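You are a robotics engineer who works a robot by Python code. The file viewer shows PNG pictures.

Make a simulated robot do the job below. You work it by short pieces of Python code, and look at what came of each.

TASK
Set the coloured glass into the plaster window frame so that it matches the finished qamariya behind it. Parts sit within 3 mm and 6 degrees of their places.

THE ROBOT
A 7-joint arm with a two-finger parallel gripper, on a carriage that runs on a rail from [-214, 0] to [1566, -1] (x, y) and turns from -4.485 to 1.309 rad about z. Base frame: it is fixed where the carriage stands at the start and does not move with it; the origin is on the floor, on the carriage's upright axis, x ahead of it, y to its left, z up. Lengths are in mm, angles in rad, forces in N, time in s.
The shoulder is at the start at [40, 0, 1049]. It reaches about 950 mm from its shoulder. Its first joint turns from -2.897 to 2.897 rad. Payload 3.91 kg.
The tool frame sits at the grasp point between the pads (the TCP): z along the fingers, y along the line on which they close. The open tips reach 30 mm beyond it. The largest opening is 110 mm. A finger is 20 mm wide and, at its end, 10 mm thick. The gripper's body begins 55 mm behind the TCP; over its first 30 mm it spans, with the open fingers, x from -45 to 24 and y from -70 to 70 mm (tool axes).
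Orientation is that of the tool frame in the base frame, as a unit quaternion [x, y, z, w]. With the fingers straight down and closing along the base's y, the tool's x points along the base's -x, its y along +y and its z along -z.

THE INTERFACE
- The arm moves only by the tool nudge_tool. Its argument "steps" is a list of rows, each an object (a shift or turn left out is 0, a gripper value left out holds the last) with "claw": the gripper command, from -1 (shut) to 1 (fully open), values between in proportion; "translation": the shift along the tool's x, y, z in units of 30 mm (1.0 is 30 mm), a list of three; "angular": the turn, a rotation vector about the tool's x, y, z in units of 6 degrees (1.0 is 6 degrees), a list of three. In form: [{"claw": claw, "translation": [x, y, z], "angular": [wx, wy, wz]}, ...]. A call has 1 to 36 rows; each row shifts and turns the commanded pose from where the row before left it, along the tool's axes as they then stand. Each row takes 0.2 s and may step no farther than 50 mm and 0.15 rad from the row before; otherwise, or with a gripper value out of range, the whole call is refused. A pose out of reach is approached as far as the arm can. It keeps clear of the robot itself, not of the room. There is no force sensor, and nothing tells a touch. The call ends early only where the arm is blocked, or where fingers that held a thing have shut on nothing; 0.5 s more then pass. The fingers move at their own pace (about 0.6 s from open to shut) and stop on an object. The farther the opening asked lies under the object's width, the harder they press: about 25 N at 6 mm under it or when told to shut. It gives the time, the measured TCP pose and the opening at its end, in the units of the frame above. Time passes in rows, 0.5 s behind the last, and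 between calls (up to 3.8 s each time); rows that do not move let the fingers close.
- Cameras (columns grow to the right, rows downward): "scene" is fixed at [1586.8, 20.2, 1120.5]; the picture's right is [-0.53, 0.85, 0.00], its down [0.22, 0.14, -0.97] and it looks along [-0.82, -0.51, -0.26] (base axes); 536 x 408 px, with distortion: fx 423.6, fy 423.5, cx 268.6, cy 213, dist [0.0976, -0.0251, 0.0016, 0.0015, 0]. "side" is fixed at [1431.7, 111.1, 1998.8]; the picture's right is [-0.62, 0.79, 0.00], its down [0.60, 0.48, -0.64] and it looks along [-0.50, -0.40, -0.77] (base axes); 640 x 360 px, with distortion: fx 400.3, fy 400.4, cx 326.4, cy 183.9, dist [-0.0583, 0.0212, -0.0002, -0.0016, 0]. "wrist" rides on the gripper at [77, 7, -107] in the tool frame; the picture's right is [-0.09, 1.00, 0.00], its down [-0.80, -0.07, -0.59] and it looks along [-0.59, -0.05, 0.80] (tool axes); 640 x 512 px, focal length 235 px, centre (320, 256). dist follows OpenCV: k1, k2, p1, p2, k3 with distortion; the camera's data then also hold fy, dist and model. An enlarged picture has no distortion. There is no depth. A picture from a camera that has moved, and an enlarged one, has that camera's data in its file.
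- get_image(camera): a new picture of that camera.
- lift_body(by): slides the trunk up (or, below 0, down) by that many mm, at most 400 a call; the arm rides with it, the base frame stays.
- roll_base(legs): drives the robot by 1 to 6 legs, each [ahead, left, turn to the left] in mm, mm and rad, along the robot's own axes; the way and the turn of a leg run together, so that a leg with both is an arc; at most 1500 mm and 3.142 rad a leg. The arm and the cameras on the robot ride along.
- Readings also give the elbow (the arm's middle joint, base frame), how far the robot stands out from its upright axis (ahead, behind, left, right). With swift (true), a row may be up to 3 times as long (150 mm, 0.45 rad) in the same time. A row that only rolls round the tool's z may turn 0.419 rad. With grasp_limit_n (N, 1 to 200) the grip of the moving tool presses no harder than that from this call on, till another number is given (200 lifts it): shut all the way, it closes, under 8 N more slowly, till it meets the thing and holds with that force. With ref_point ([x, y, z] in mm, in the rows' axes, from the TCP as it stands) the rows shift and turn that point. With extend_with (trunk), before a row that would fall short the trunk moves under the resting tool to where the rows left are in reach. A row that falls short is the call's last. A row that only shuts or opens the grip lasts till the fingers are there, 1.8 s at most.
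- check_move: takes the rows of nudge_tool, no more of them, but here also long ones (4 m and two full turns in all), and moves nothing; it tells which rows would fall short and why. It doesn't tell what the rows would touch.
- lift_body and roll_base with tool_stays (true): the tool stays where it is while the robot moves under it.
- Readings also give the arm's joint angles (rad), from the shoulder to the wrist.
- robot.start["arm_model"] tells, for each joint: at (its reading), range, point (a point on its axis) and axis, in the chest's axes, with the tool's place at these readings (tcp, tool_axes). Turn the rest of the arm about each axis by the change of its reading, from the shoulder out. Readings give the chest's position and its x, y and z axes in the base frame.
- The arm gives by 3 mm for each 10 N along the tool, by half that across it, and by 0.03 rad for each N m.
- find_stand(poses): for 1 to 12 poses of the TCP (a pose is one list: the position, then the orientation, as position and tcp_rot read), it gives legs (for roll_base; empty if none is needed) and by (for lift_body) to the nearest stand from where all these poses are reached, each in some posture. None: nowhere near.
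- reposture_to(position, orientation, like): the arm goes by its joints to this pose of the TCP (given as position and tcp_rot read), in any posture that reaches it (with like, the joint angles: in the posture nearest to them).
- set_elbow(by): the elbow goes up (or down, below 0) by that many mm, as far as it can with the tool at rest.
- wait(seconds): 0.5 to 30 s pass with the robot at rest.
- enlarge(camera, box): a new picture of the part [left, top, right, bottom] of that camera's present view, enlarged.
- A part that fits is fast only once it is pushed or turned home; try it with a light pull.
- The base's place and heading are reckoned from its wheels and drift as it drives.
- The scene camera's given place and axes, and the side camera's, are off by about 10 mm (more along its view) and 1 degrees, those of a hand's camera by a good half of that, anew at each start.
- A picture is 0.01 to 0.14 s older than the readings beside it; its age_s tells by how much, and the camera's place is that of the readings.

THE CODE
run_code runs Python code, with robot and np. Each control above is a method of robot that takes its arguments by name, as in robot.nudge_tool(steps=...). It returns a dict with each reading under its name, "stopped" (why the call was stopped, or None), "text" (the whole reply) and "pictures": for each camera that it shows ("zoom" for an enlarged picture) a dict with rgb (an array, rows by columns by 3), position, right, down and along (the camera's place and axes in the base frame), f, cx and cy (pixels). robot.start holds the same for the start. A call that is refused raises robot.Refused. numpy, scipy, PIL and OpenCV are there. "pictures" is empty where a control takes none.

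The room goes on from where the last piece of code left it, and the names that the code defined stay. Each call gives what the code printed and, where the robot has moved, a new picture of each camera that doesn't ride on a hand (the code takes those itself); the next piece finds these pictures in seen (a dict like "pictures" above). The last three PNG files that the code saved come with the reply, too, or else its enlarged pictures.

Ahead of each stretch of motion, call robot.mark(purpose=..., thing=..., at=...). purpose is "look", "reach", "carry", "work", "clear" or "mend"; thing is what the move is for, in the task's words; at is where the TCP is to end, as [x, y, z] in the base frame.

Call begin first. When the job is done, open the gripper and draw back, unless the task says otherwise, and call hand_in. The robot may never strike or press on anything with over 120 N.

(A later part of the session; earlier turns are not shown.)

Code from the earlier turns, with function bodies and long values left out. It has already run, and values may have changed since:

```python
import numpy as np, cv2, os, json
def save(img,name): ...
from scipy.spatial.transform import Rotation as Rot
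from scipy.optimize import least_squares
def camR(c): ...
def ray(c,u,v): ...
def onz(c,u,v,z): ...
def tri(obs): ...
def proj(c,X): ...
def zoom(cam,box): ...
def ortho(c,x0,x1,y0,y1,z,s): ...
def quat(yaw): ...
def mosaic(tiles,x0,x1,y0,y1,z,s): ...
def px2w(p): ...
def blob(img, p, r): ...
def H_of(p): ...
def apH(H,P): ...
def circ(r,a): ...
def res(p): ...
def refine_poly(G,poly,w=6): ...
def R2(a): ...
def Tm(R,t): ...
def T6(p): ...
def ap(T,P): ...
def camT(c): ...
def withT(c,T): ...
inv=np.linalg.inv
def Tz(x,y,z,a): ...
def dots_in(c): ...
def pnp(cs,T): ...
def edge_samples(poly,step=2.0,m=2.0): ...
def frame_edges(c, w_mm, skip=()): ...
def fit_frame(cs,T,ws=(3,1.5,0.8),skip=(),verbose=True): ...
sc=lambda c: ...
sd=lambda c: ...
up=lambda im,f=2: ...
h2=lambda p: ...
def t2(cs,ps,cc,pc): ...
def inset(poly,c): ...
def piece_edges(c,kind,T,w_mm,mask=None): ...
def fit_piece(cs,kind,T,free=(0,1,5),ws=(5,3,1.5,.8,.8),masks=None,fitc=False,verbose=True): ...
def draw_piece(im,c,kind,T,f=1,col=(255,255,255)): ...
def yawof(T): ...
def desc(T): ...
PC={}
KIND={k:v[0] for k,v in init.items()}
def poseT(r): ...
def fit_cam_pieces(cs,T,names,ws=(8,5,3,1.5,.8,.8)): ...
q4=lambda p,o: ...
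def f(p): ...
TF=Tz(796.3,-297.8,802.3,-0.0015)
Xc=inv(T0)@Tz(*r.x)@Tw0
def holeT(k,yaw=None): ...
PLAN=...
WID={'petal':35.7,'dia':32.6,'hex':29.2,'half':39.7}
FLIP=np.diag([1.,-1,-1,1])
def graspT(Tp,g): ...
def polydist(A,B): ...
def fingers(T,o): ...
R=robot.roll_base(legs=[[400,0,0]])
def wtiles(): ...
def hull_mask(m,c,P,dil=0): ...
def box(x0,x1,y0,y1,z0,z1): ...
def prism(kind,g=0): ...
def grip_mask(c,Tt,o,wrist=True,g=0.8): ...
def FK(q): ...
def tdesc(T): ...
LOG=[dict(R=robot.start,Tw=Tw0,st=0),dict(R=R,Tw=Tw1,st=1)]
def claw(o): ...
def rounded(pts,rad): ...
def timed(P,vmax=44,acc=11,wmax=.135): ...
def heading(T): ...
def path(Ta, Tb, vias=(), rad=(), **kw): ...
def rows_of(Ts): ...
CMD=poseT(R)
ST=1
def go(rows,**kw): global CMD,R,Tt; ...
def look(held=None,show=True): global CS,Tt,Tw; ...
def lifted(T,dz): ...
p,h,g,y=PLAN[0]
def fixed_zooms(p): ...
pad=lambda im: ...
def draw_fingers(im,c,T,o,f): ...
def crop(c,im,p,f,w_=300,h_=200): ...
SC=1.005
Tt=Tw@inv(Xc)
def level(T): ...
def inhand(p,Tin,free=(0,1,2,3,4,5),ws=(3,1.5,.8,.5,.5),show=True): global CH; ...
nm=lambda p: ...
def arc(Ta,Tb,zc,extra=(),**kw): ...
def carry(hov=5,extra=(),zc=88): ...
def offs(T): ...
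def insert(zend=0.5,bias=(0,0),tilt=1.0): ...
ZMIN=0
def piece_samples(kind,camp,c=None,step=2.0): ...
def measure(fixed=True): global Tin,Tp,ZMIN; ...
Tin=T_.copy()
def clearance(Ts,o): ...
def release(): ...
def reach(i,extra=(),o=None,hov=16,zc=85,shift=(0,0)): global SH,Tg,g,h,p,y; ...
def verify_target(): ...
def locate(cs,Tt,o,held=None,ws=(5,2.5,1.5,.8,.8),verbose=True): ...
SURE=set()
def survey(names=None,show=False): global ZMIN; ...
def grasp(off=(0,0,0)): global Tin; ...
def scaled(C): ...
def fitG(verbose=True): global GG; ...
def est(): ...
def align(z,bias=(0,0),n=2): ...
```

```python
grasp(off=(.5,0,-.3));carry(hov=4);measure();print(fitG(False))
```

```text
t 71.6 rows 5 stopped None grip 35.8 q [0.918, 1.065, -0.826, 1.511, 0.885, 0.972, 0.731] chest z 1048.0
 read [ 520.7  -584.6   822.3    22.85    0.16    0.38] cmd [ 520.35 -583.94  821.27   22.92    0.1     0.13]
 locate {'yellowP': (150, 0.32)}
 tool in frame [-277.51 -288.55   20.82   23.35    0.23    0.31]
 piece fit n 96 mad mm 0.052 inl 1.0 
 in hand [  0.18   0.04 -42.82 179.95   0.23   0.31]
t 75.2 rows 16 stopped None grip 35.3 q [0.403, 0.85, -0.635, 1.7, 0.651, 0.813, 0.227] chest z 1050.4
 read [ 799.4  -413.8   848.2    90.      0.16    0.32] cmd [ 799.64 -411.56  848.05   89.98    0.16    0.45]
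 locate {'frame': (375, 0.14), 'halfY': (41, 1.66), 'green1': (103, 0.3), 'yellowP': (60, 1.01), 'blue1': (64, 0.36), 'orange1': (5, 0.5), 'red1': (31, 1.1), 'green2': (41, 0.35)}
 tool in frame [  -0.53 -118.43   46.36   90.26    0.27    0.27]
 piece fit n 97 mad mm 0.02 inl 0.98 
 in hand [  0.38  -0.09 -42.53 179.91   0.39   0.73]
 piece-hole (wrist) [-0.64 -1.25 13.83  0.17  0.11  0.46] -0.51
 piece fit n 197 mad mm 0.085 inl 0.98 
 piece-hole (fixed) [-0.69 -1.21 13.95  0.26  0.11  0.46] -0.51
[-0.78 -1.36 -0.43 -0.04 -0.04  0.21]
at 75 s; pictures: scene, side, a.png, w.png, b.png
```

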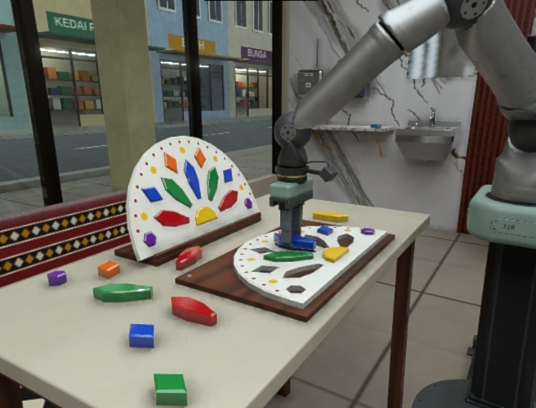

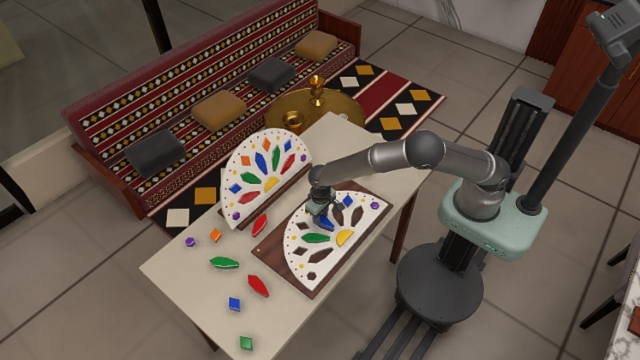

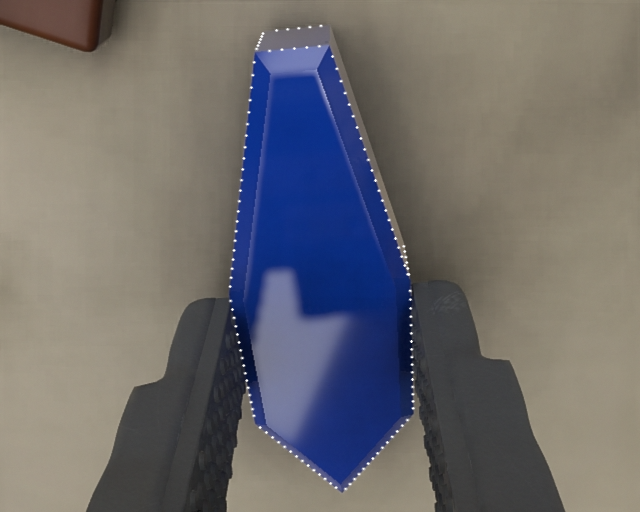

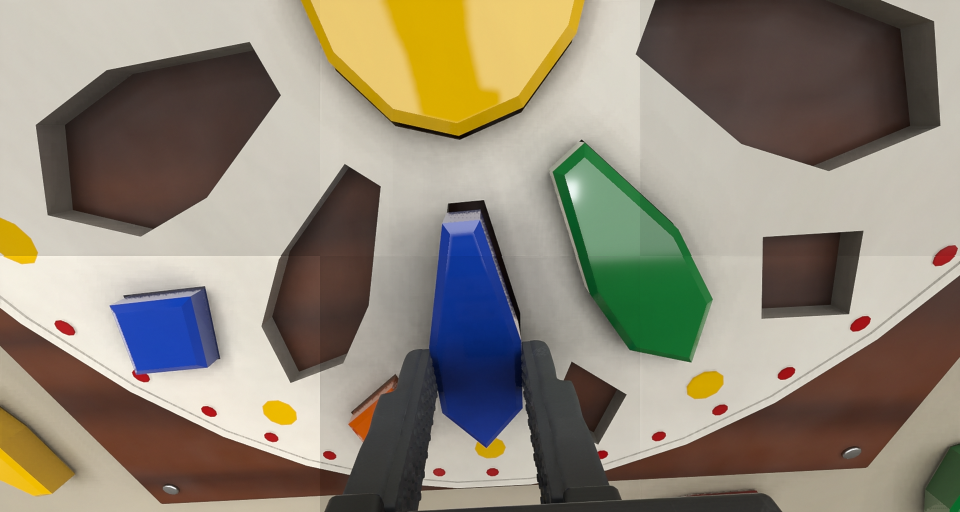

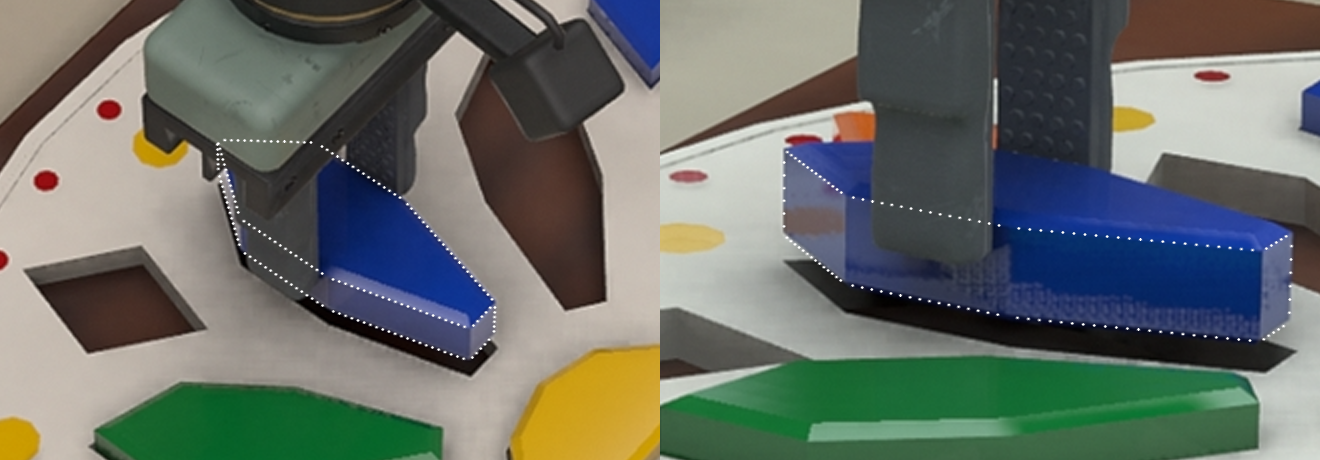

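```python
insert(zend=0.0,bias=(-.3,-.55),tilt=0);measure()
```

```text
t 76.7 rows 6 stopped None grip 35.3 q [0.408, 0.871, -0.621, 1.702, 0.667, 0.792, 0.229] chest z 1050.4
 read [ 800.9  -412.9   836.3    89.51    0.16    0.16] cmd [ 799.95 -410.83  834.15   89.81    0.16    0.45]
 locate {'frame': (339, 0.17), 'halfY': (41, 1.82), 'green1': (104, 0.35), 'yellowP': (40, 0.83), 'blue1': (64, 0.47), 'orange1': (2, 0.49), 'green2': (11, 0.5)}
 tool in frame [  -0.15 -117.13   33.3    89.73    0.25    0.29]
 piece fit n 67 mad mm 0.097 inl 0.87 
 in hand [  2.74  -0.54 -42.51 179.42   0.39   0.73]
 piece-hole (wrist) [ 0.19  2.42  0.78 -0.85  0.14  0.45] -1.75
 piece fit n 99 mad mm 0.036 inl 0.96 
 piece-hole (fixed) [-0.32  0.15  0.82 -0.41  0.14  0.45] 0.28
at 77 s; pictures: scene, side, w.png, b.png
```

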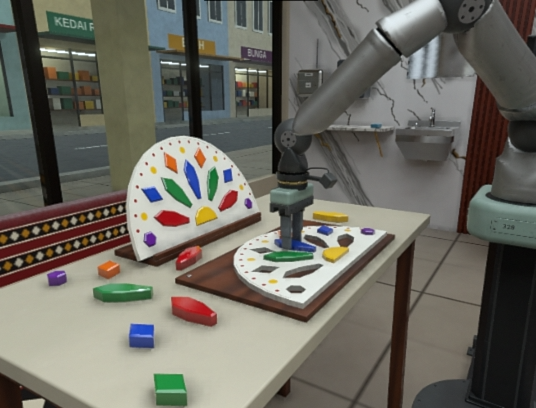

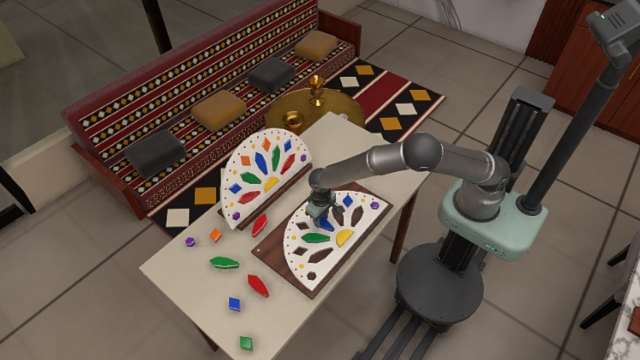

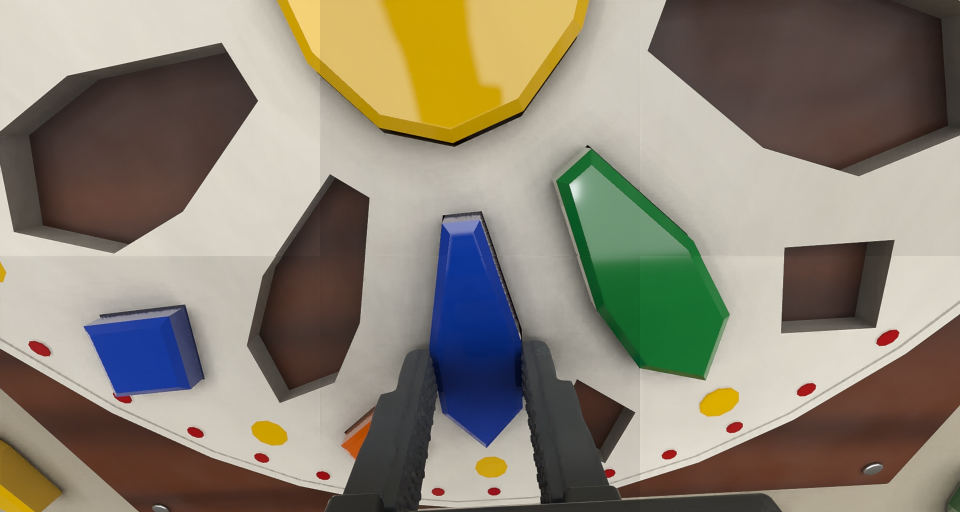

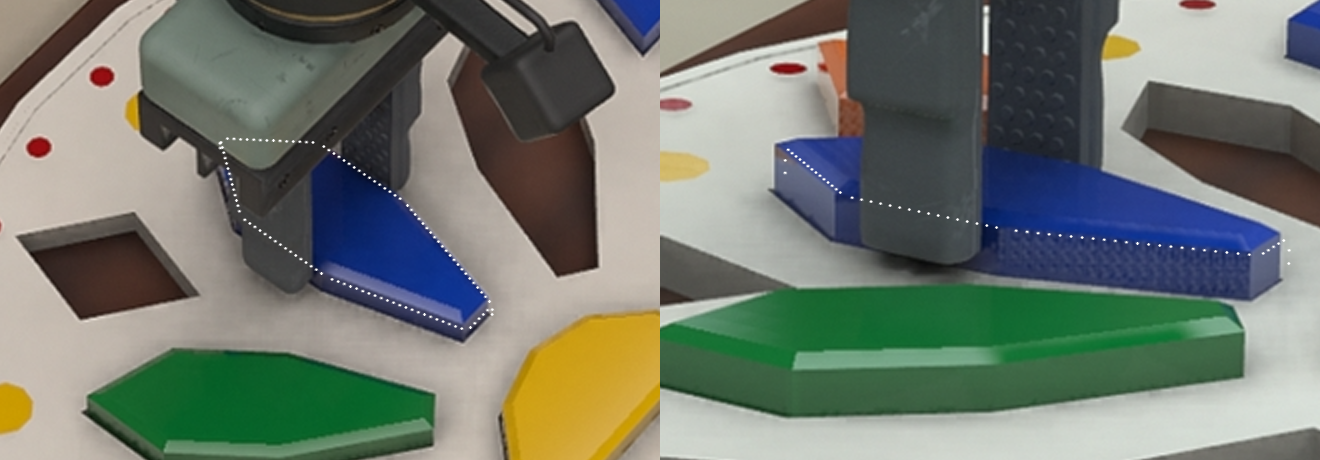

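```python
Tp=holeT(h,y);release()
A_=est();go(rows_of(path(A_,lifted(level(A_),58),acc=12)))
P_={q[0]:q for q in PLAN};PLAN[6:]=[P_['blue2'],P_['red2'],P_['green2'],P_['red1'],P_['orange2'],('purple2','hexR',60,0)]
def roll(dx):
    global R,Tt,CMD,ST,GROT,GG
    old=poseT(R);GROT=GG.copy();C=GG@scaled(CMD)
    R=robot.roll_base(legs=[[dx,0,0]]);print(R['text'])
    D=inv(old)@poseT(R);D[:3,3]/=SC;Tt=Tt@D;ST+=1
    CMD=CMD.copy();CMD[:3,3]+=poseT(R)[:3,3]-old[:3,3]
    look();print('cmd by old map',tdesc(GG@scaled(CMD)))
robot.mark(purpose='reach',thing='blue glass diamond',at=(TF@graspT(PC['blue2'],0))[:3,3].tolist())
roll(407);survey(['blueP','blue2'])
```

```text
t 77.3 rows 1 stopped None grip 42.3 q [0.408, 0.871, -0.621, 1.702, 0.667, 0.792, 0.229] chest z 1050.4
 read [ 801.   -412.9   836.4    89.51    0.16    0.16] cmd [ 799.95 -410.83  834.15   89.81    0.16    0.45]
t 78.6 rows 5 stopped None grip 42.3 q [0.37, 0.777, -0.679, 1.693, 0.597, 0.888, 0.278] chest z 1050.4
 read [ 800.8  -412.1   893.8    89.51    0.16    0.16] cmd [ 800.09 -410.91  892.44   89.81   -0.08    0.14]
clock: 81.3
position: [1202.6, -410.8, 893.4]
tcp_rot: [0.708, 0.706, 0.001, 0.0]
gripper_width: 42.3
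joint angles: [0.377, 0.777, -0.674, 1.691, 0.6, 0.89, 0.272]
elbow: [1100.8, -122.3, 1298.0]
trunk travel left (down, up): [-495.0, 95.0]
robot x, y, heading: [802.9, -6.3, 0.002]
stands out: [974.0, 1227.0, 220.0, 464.0]
chest position: [801.7, -1.3, 1050.6]
chest axes: [[1.0, 0.0001, -0.0001], [-0.0001, 1.0, 0.0], [0.0001, 0.0, 1.0]]
 locate {'red2': (139, 0.14), 'greenD': (76, 0.19), 'red1': (110, 0.24), 'frame': (61, 0.07), 'blue2': (96, 0.19), 'green2': (50, 0.23)}
 tool in frame [ 399.62 -115.28   90.6    90.03   -0.04   -0.02]
cmd by old map [ 400.35 -114.66   91.53   89.87    0.     -0.  ]
 piece fit n 162 mad mm 0.034 inl 0.95 
   blueP from hole [ 0.39 -0.08 -0.08 -0.08 -0.01 -0.03]
 piece fit n 128 mad mm 0.051 inl 0.96 
   blue2 moved [-0.14 -0.16  0.31  0.24 -0.5  -0.18]
at 81 s; pictures: scene, side, w.png
```

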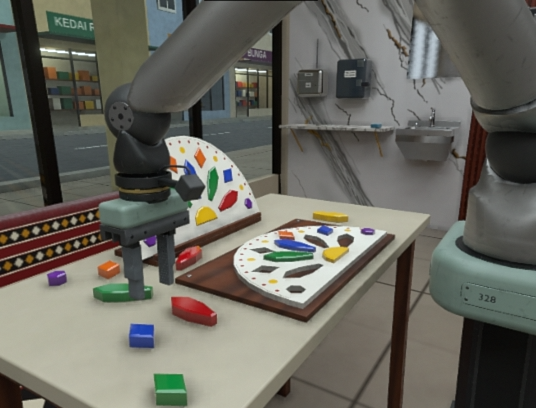

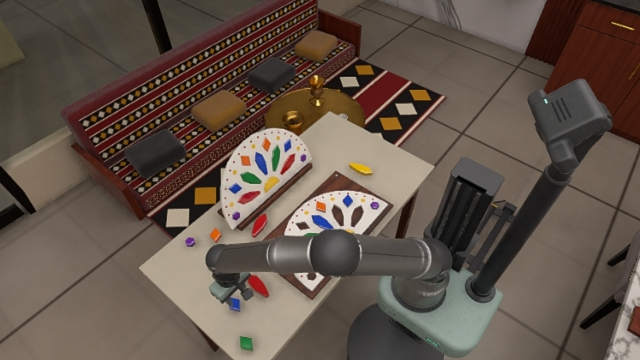

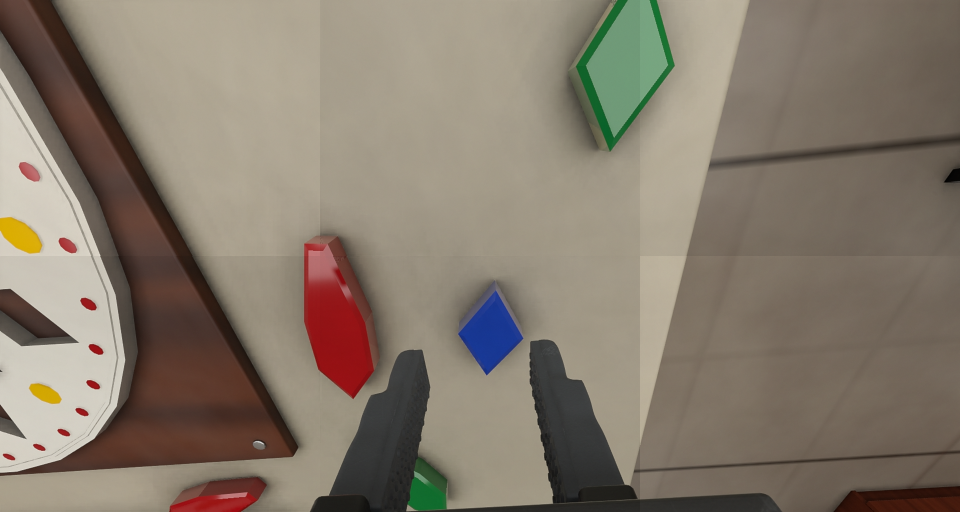

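```python
def fitG(verbose=False):
    global GG
    Ls=[L for L in LOG if L['st']==ST and 'CMD' in L];Ls=[L for i,L in enumerate(Ls) if i==len(Ls)-1 or L['R'] is not Ls[i+1]['R']]
    c0=Tz(*(Ls[0]['Tw']@inv(Xc))[:3,3],0);mk=lambda p:c0@T6(p)@inv(c0)@GROT
    def e(p):
        out=[]
        for L in Ls:
            A_=L['Tw']@inv(Xc);C=mk(p)@scaled(L['CMD']);out.append(np.r_[A_[:3,3]-C[:3,3],Rot.from_matrix(A_[:3,:3]@C[:3,:3].T).as_rotvec(degrees=True)])
        return np.array(out)
    r=least_squares(lambda p:np.r_[(e(p)*[1,1,1,4,4,4]).ravel(),p[:3]*.7,np.degrees(p[3:])*12],np.zeros(6));GG=mk(r.x)
    if verbose:
        for L,v in zip(Ls,e(r.x)): print(L['R']['clock'],(L['Tw']@inv(Xc))[:3,3].round(0),v)
    return e(r.x)[-1]
p,h,g,y=PLAN[6];Tg=graspT(PC[p],g)
Ts=path(est(),lifted(Tg,16),vias=[(*Tg[:2,3],Tg[2,3]+30,1)],rad=[(25,12)]);rows=rows_of(Ts);rows[0]['claw']=claw(WID['dia']+18)
go(rows);look();print(tdesc(Tg));verify_target()
```

```text
t 84.0 rows 11 stopped None grip 50.8 q [0.363, 0.96, -0.757, 1.62, 0.805, 0.899, 0.909] chest z 1050.6
 read [1207.7  -432.9   837.4    45.8    -0.11   -0.04] cmd [1206.95 -430.43  836.82   45.65    0.04    0.15]
 locate {'greenD': (28, 0.16), 'red2': (74, 0.44), 'frame': (42, 0.15), 'blue2': (92, 0.29), 'green2': (27, 0.39)}
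 tool in frame [ 404.62 -136.92   35.35   45.87   -0.09   -0.  ]
[ 405.06 -135.86   20.     45.73    0.      0.  ]
 piece fit n 92 mad mm 0.066 inl 1.0 
 target piece shift [-0.03 -0.06  0.    0.18  0.    0.  ]
at 84 s; pictures: scene, side, w.png, a.png
```

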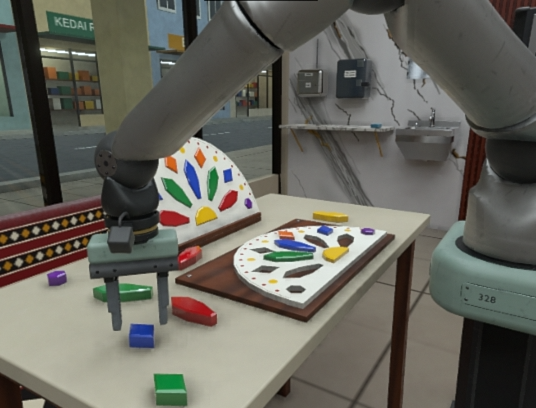

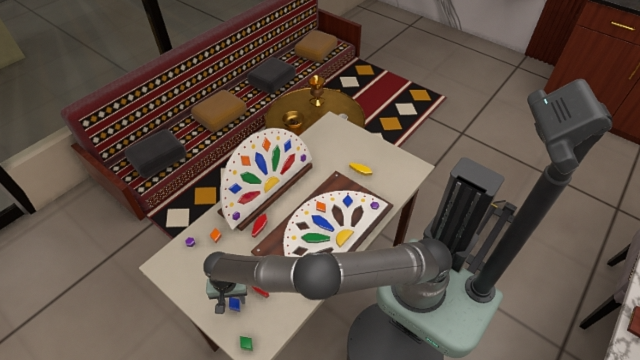

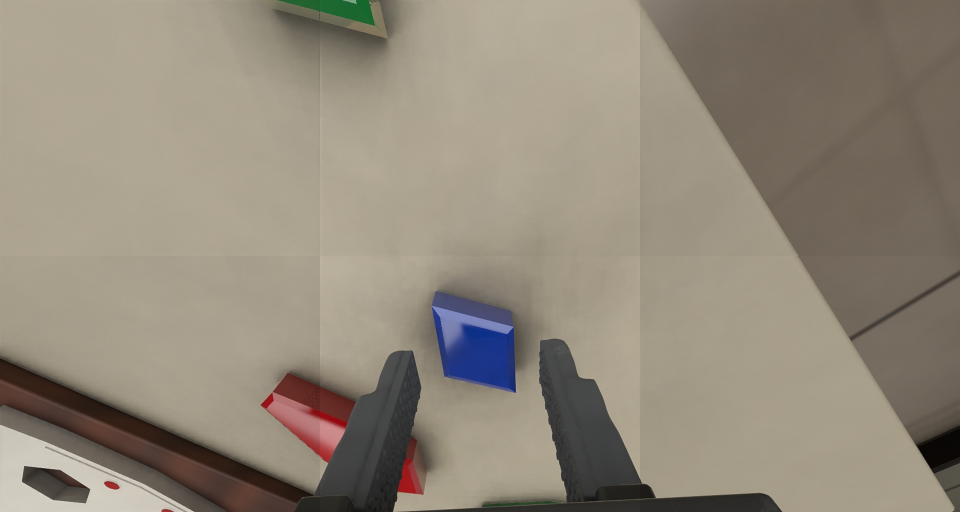

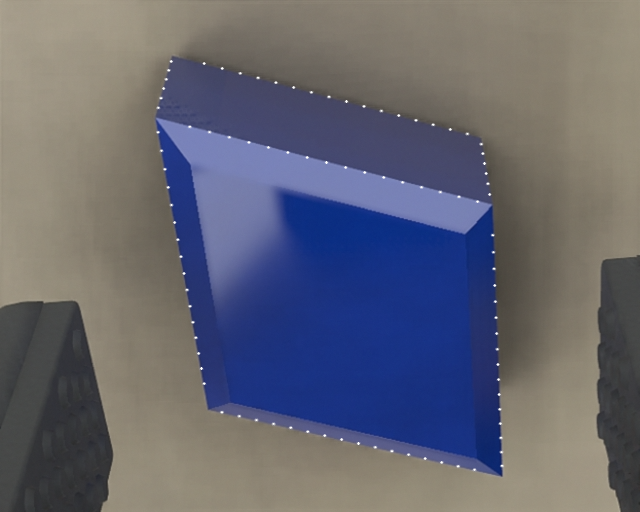

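```python
def measure(fixed=True):
    global Tin,Tp,ZMIN
    ZMIN=0;look(held=(p,Tin));zb=(Tt@Tin)[2,3]
    ZMIN=0 if zb>1.5 else -zb+3.5
    Tin=inhand(p,Tin,show=False,free=(0,1,2,3,4,5) if ZMIN==0 else (0,1,5),ws=(1.5,.8,.5,.5) if ZMIN==0 else (.8,.5));print(' in hand',desc(FLIP@Tin))
    Tp=Tt@Tin;print(' piece-hole (wrist)',*offs(Tp),'arm residual',fitG()[:3])
    if fixed:
        cs=fixed_zooms(Tp[:3,3]+[0,0,10]);ms=[grip_mask(c,Tt,R['gripper_width'],wrist=False) for c in cs]
        try:
            T=fit_piece(cs,KIND[p],Tp,free=(0,1,2,5),ws=(1.5,.8,.8),masks=ms);print(' piece-hole (fixed)',*offs(T))
        except Exception as e: print(' fixed: none')
        save(np.hstack([crop(c,draw_piece(up(c['rgb'],2),c,KIND[p],Tp,2),Tp[:3,3]+[0,0,10],2,330,230) for c in cs]),'b.png')
    ZMIN=0
grasp(off=(0,0,-.3));carry(hov=4,zc=82);measure()
```

```text
t 85.9 rows 5 stopped None grip 32.0 q [0.374, 0.983, -0.738, 1.62, 0.822, 0.873, 0.899] chest z 1050.6
 read [1207.7  -432.6   821.     45.8    -0.11   -0.04] cmd [1207.09 -429.98  820.7    45.64    0.05    0.15]
 locate {'greenD': (17, 0.15), 'red2': (73, 0.33), 'frame': (11, 0.35)}
 tool in frame [ 404.67 -136.05   19.65   45.84   -0.06   -0.05]
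 piece fit n 63 mad mm 0.056 inl 1.0 
 in hand [   0.18    0.19  -41.65 -145.65   -0.02   -0.08]
t 89.6 rows 16 stopped None grip 32.0 q [0.892, 0.572, -0.517, 2.197, 0.59, 0.511, -0.635] chest z 1050.5
 read [ 936.5  -393.4   846.2   109.54   -0.04   -0.25] cmd [ 936.26 -391.76  847.53  109.55   -0.17    0.06]
 locate {'frame': (203, 0.17), 'halfY': (27, 1.26), 'green1': (103, 0.23), 'blueP': (93, 0.26), 'orange1': (45, 0.18), 'red2': (109, 0.52)}
 tool in frame [136.7  -98.26  45.22 109.63  -0.03  -0.22]
 piece fit n 62 mad mm 0.016 inl 1.0 
 in hand [   0.26   -0.08  -41.26 -145.19   -0.42   -0.09]
 piece-hole (wrist) [ 1.7   0.26 13.96  0.43 -0.52  0.11] -1.11 arm residual [ 1.05  0.04 -0.26]
 piece fit n 110 mad mm 0.046 inl 0.85 
 piece-hole (fixed) [ 2.47  0.51 14.66  0.49 -0.52  0.11] -1.94
at 90 s; pictures: scene, side, a.png, w.png, b.png
```

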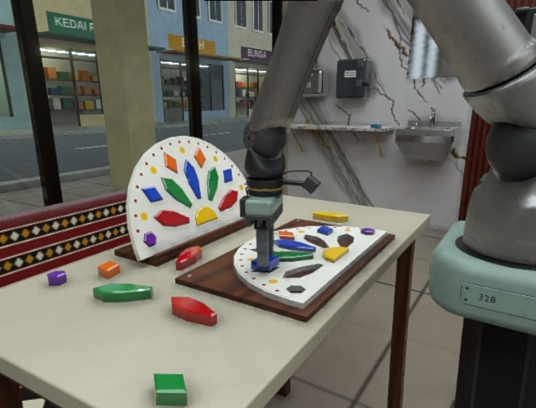

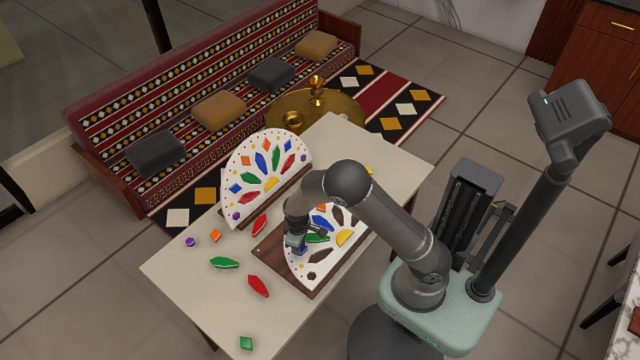

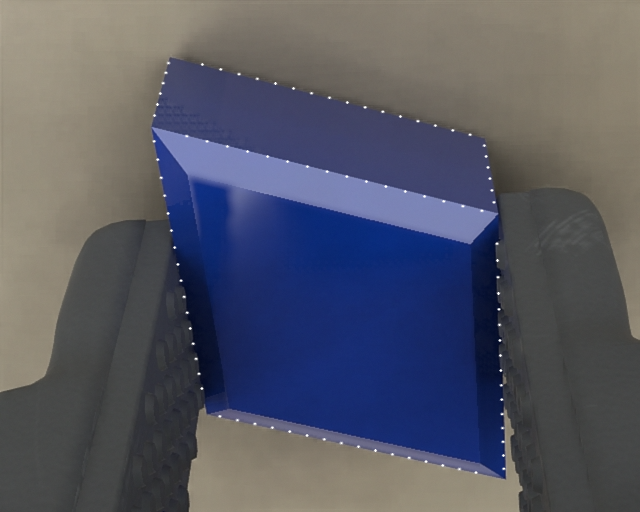

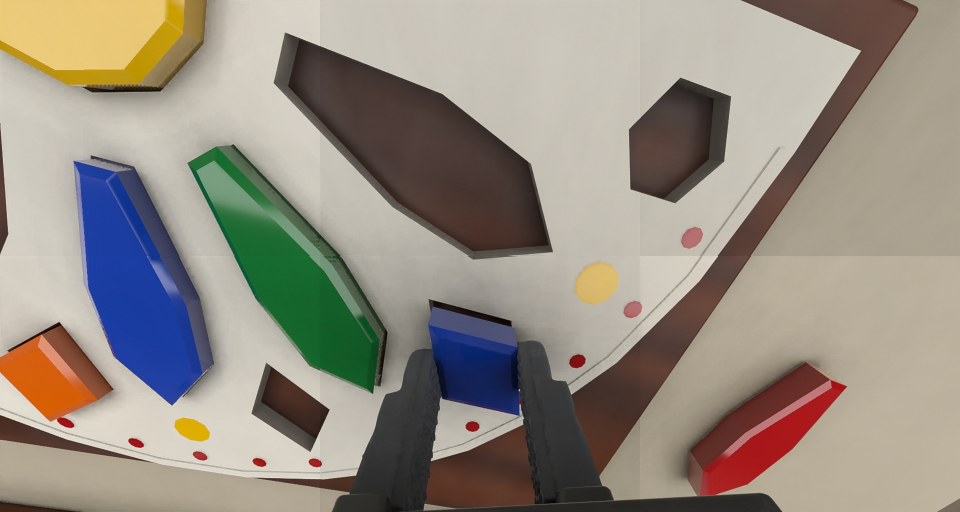

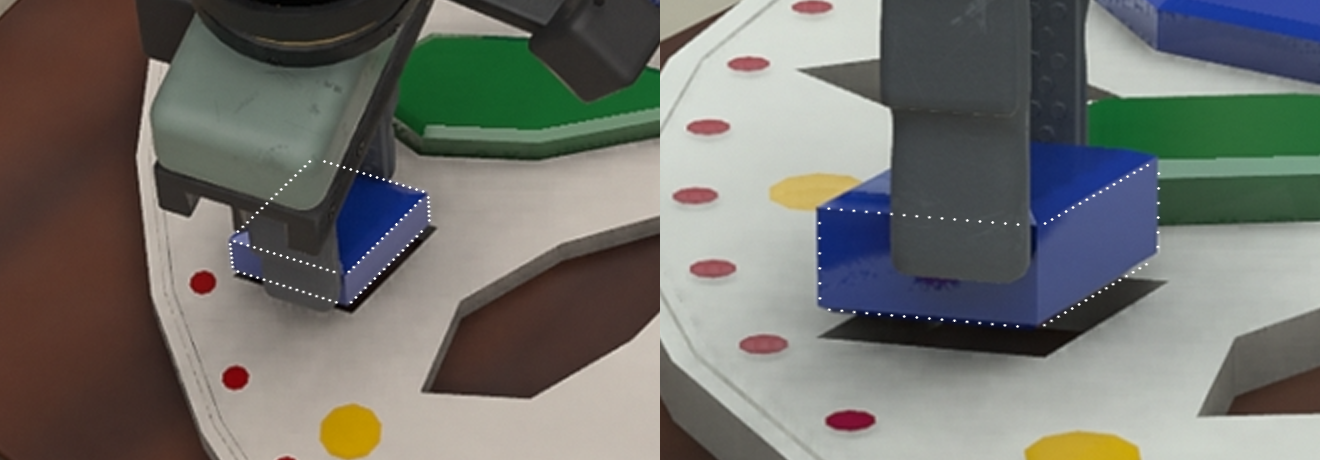

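```python
insert(zend=0.0,bias=(.15,0.1),tilt=0);measure()
```

```text
t 91.0 rows 6 stopped None grip 32.0 q [0.925, 0.6, -0.483, 2.197, 0.618, 0.48, -0.665] chest z 1050.5
 read [ 935.1  -394.3   834.3   109.38   -0.04   -0.25] cmd [ 934.62 -391.91  833.51  109.12   -0.17    0.06]
 locate {'frame': (204, 0.21), 'halfY': (21, 1.72), 'green1': (95, 0.26), 'blueP': (92, 0.34), 'orange1': (35, 0.11), 'red2': (95, 0.64)}
 tool in frame [134.45 -98.02  31.81 109.6   -0.04  -0.22]
 piece fit n 38 mad mm 0.009 inl 1.0 
 in hand [   0.27   -0.05  -41.26 -145.25   -0.42   -0.09]
 piece-hole (wrist) [-0.57  0.5   0.55  0.35 -0.51  0.12] 0.19 arm residual [0.33 0.42 0.25]
 piece fit n 48 mad mm 0.06 inl 0.98 
 piece-hole (fixed) [-0.36  0.5   0.51  0.34 -0.51  0.12] 0.19
at 91 s; pictures: scene, side, w.png, b.png
```

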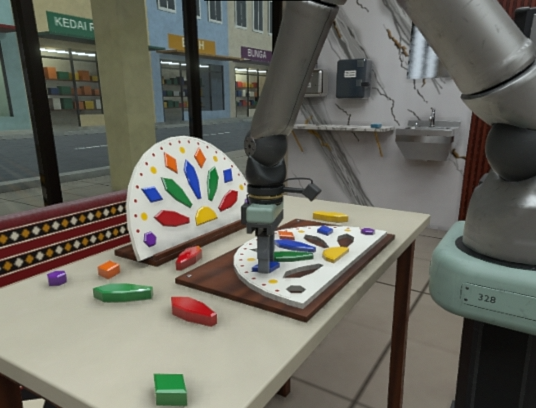

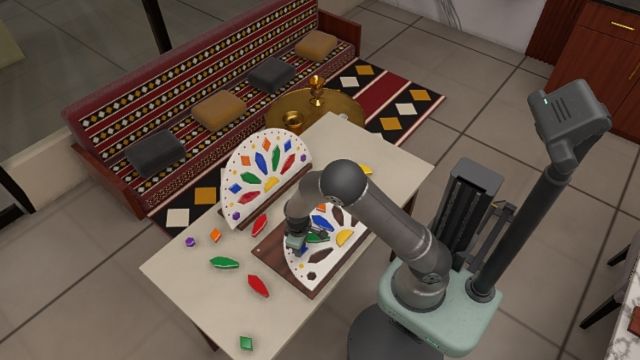

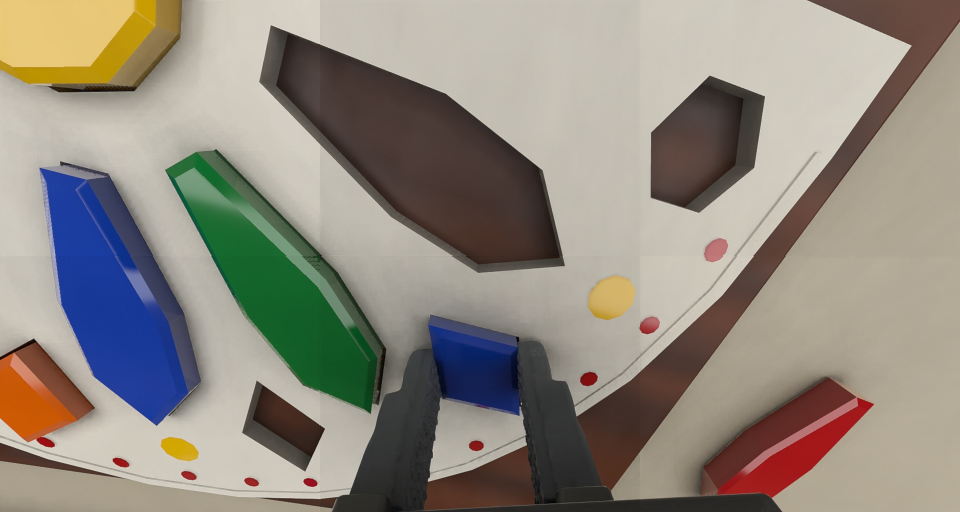

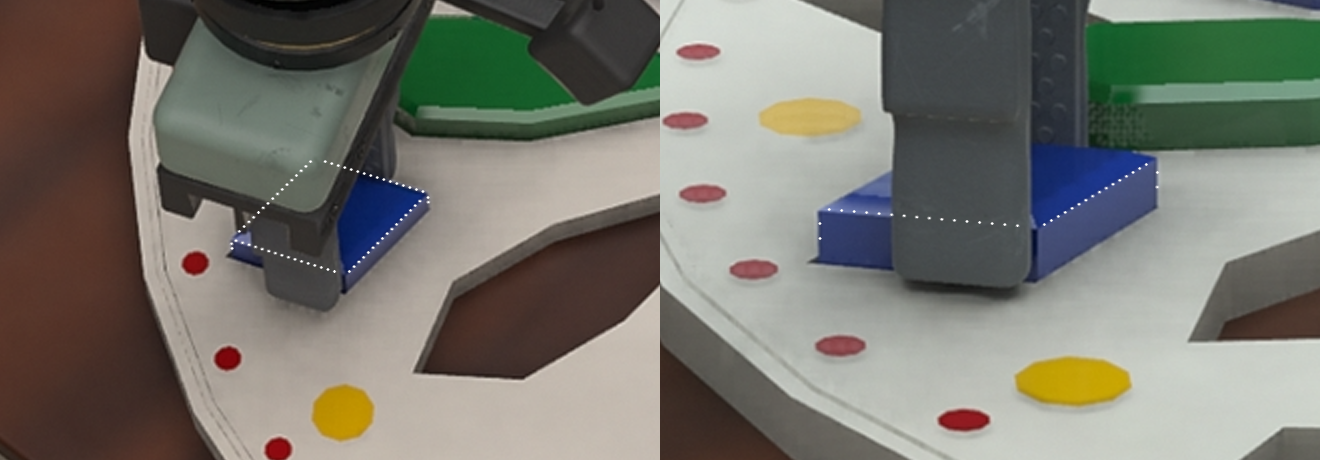

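```python
SURE.discard('halfY');release();reach(7,zc=75)
```

```text
t 91.6 rows 1 stopped None grip 39.2 q [0.925, 0.6, -0.483, 2.197, 0.618, 0.478, -0.663] chest z 1050.5
 read [ 935.2  -394.4   834.1   109.38   -0.11   -0.35] cmd [ 934.62 -391.91  833.51  109.12   -0.17    0.06]
clear of model 201.1
t 94.4 rows 12 stopped None grip 54.1 q [0.531, 0.796, -0.625, 1.85, 0.682, 0.721, 0.136] chest z 1049.0
 read [1115.   -427.8   837.2    83.84    0.09    0.08] cmd [1113.85 -425.93  837.39   83.56   -0.05    0.18]
 locate {'red2': (121, 0.14), 'frame': (51, 0.09), 'green1': (15, 0.55), 'green2': (69, 0.32)}
 tool in frame [ 312.29 -132.24   36.1    83.89    0.14    0.12]
 target [ 312.52 -131.93   20.     83.67    0.      0.  ]
 piece fit n 125 mad mm 0.03 inl 0.98 
 target piece shift [ 0.01 -0.    0.   -0.02  0.    0.  ]
at 94 s; pictures: scene, side, w.png, a.png
```

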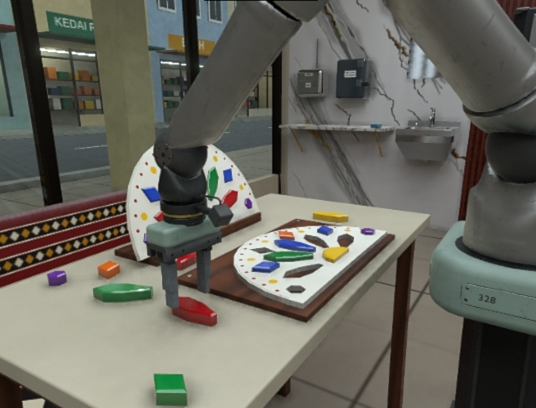

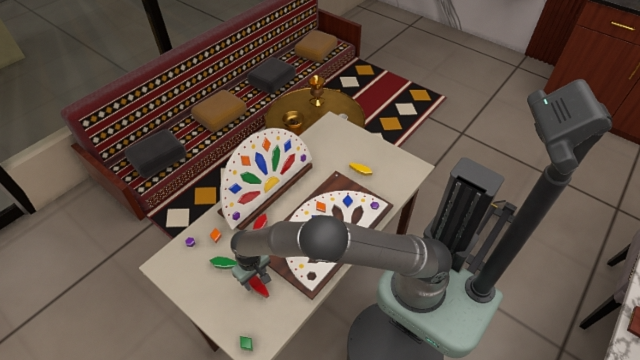

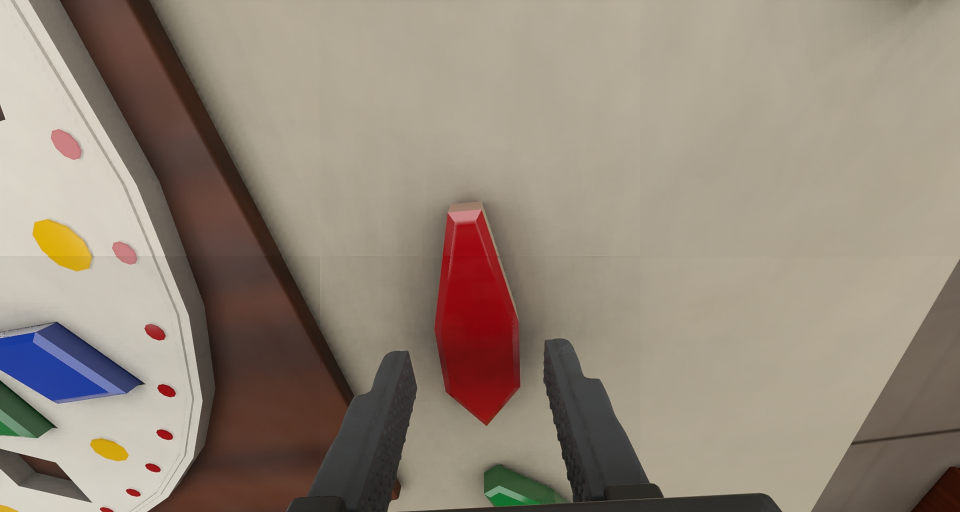

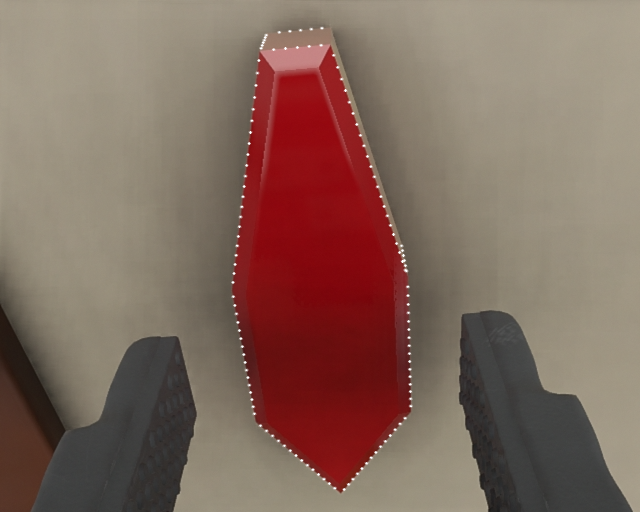

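```python
grasp(off=(0,0,-.4));carry(hov=4,zc=85);measure()
```

```text
t 96.4 rows 5 stopped None grip 35.3 q [0.548, 0.826, -0.597, 1.848, 0.705, 0.689, 0.119] chest z 1049.0
 read [1115.   -428.3   819.8    84.      0.09    0.08] cmd [1113.84 -425.86  820.89   83.54   -0.05    0.17]
 locate {'frame': (10, 0.04), 'green2': (21, 0.29)}
 tool in frame [ 313.45 -133.42   18.56   83.53    0.15    0.06]
 piece fit n 94 mad mm 0.053 inl 1.0 
 in hand [ -0.23   0.11 -40.56 179.71   0.15   0.06]
t 100.2 rows 17 stopped None grip 35.3 q [1.091, 0.44, -0.304, 2.407, 0.412, 0.337, -1.445] chest z 1050.9
 read [ 913.1  -330.3   846.2   162.05    0.32   -0.17] cmd [ 911.46 -328.76  846.83  162.17   -0.03    0.03]
 locate {'green1': (102, 0.23), 'blueP': (106, 0.24), 'red1': (86, 0.34), 'frame': (68, 0.16)}
 tool in frame [111.29 -34.67  43.72 162.26   0.37  -0.08]
 piece fit n 94 mad mm 0.036 inl 0.96 
 in hand [  0.22   0.06 -39.86 179.7    0.69   0.13]
 piece-hole (wrist) [ 0.05  1.47 13.86 -0.04  0.31  0.21] -0.75 arm residual [ 0.24  1.04 -0.68]
 piece fit n 163 mad mm 0.061 inl 0.96 
 piece-hole (fixed) [ 0.62  1.71 13.79 -0.64  0.31  0.2 ] -1.58
at 100 s; pictures: scene, side, a.png, w.png, b.png
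```

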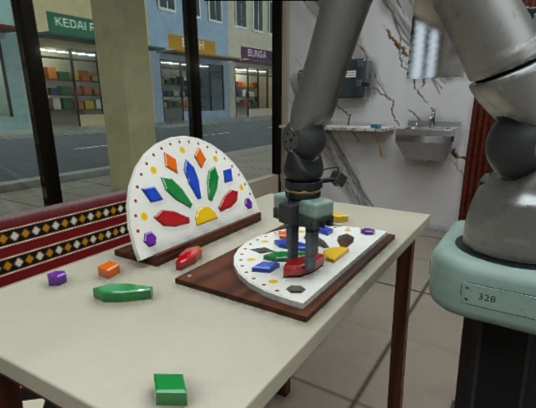

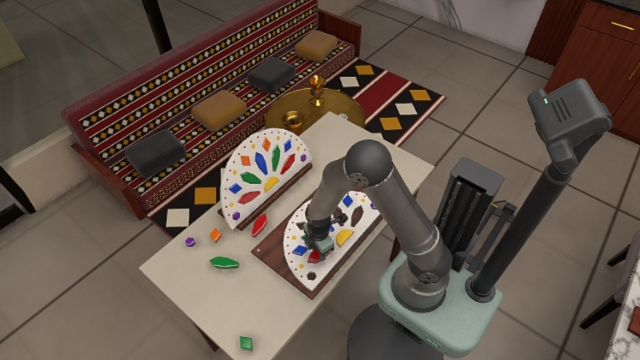

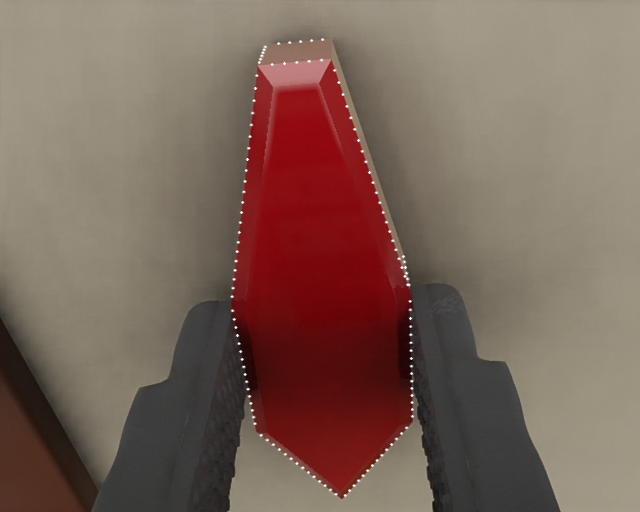

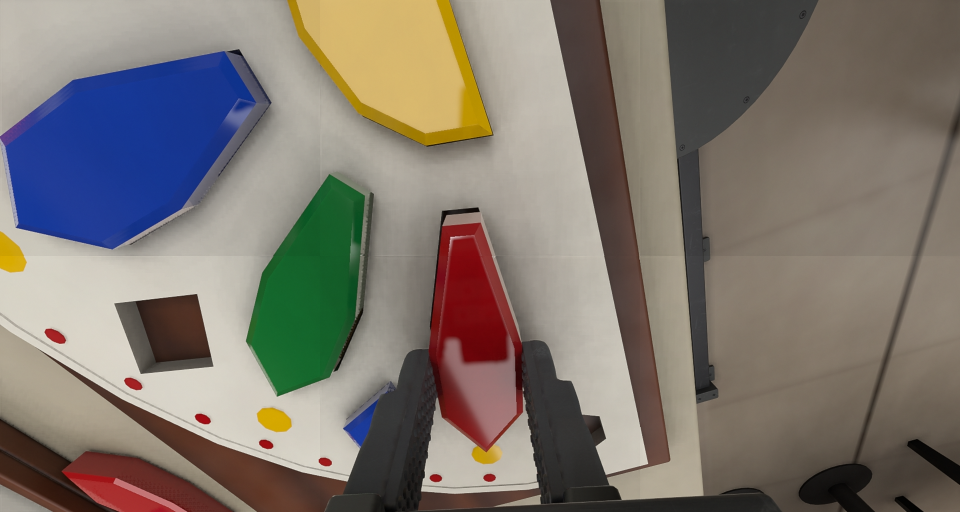

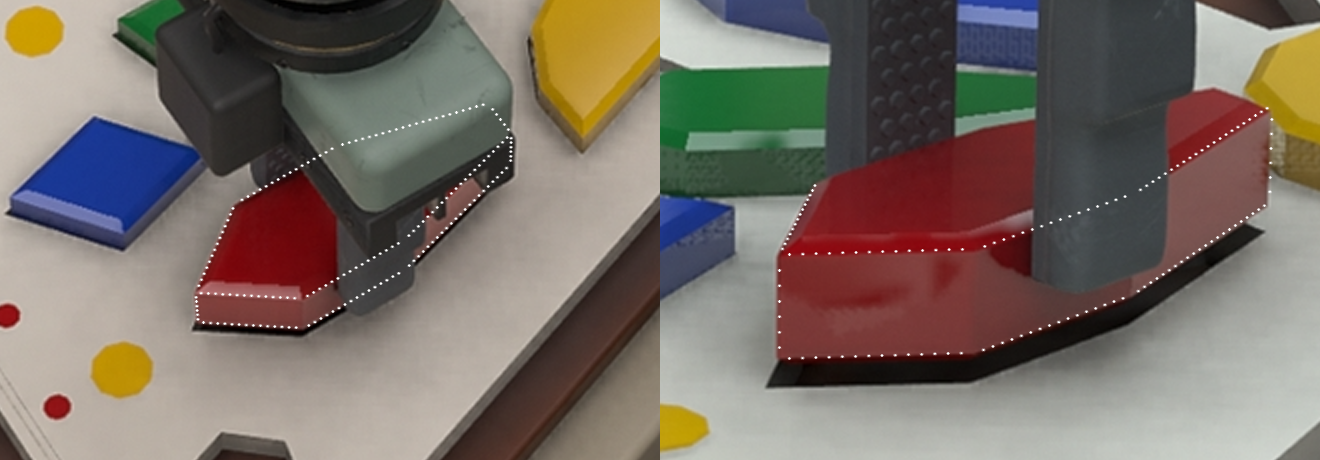

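```python
LOG[:]=[L for L in LOG if abs(L['R']['clock']-96.4)>.05]
insert(zend=0.6,bias=(-.15,0.3),tilt=0);measure()
```

```text
t 101.7 rows 6 stopped None grip 35.3 q [1.129, 0.476, -0.265, 2.403, 0.436, 0.302, -1.471] chest z 1050.9
 read [ 911.   -331.4   833.2   161.94    0.43   -0.19] cmd [ 911.16 -329.93  833.5   162.21   -0.03    0.03]
 locate {'green1': (104, 0.28), 'blueP': (74, 0.23), 'red1': (64, 0.88), 'frame': (72, 0.11)}
 tool in frame [110.31 -36.29  31.02 162.2    0.41  -0.09]
 piece fit n 79 mad mm 0.037 inl 0.86 
 in hand [  0.23   0.01 -39.85 179.59   0.69   0.13]
 piece-hole (wrist) [-0.89 -0.1   1.17 -0.21  0.28  0.22] -0.08 arm residual [-0.34  0.36 -0.16]
 piece fit n 81 mad mm 0.043 inl 0.96 
 piece-hole (fixed) [-0.17  0.24  1.37 -0.67  0.28  0.22] -0.11
at 102 s; pictures: scene, side, w.png, b.png
```

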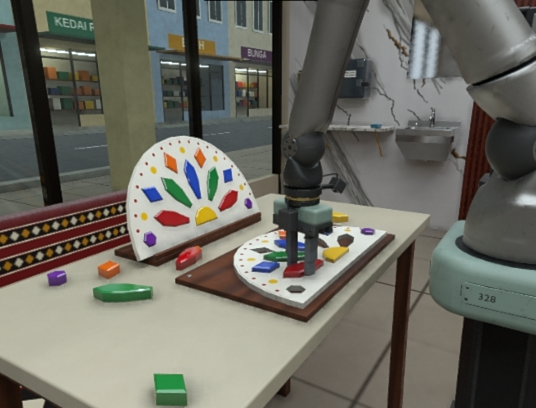

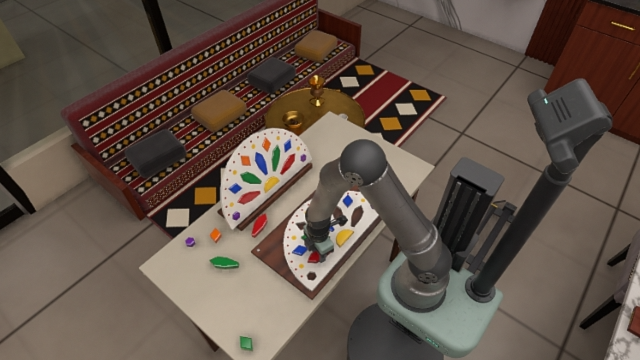

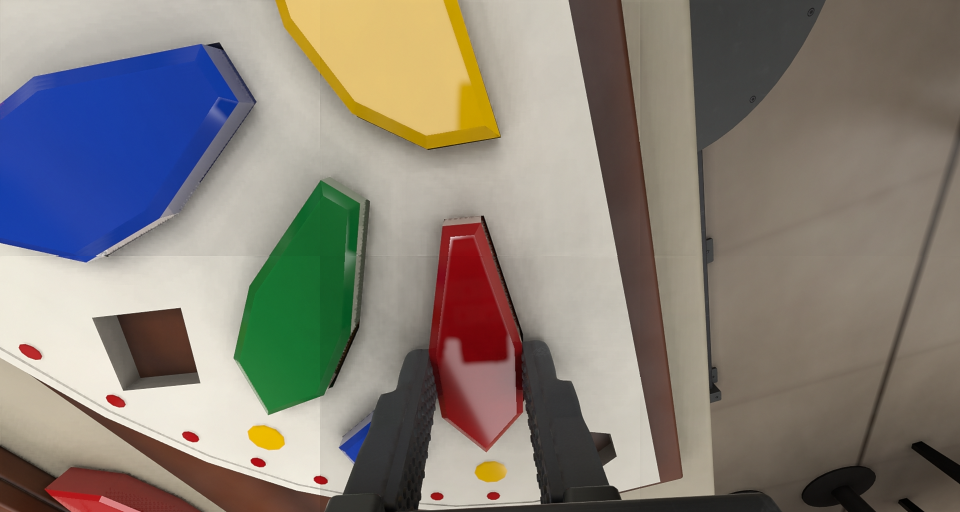

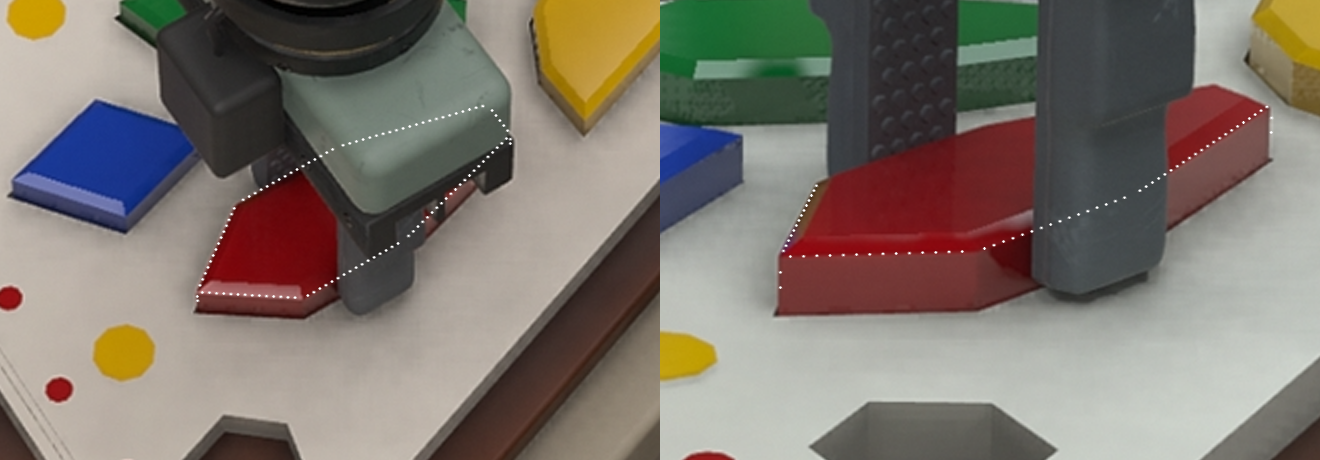

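```python
survey(['blue2']);release();reach(8,zc=75);survey(['red2'],show=True)
```

```text
piece fit n 89 mad mm 0.026 inl 1.0 
   blue2 from hole [-0.52  0.56  0.15 -0.38  0.19 -0.22]
t 102.3 rows 1 stopped None grip 42.3 q [1.131, 0.476, -0.264, 2.403, 0.435, 0.302, -1.478] chest z 1050.9
 read [ 911.1  -331.2   833.2   162.51    0.44   -0.18] cmd [ 911.16 -329.93  833.5   162.21   -0.03    0.03]
clear of model 85.1
t 105.7 rows 15 stopped None grip 53.5 q [0.819, 1.031, -0.511, 1.269, 0.534, 0.974, -0.374] chest z 1050.0
 read [1131.5 -574.1  836.7  120.     0.     0. ] cmd [1131.04 -571.69  837.27  120.28   -0.16    0.14]
 locate {'red1': (62, 0.37), 'green2': (122, 0.16), 'orange2': (37, 0.65), 'purple2': (7, 1.93)}
 tool in frame [ 329.49 -276.3    34.83  120.23    0.09   -0.02]
 target [ 329.86 -276.8    20.    120.39    0.      0.  ]
 piece fit n 124 mad mm 0.036 inl 0.98 
 target piece shift [ 0.02  0.02 -0.   -0.06  0.    0.  ]
 piece fit n 133 mad mm 0.042 inl 0.98 
   red2 from hole [-0.26 -0.03  0.03 -0.02 -0.01 -0.01]
at 106 s; pictures: scene, side, w.png, a.png, s.png
```

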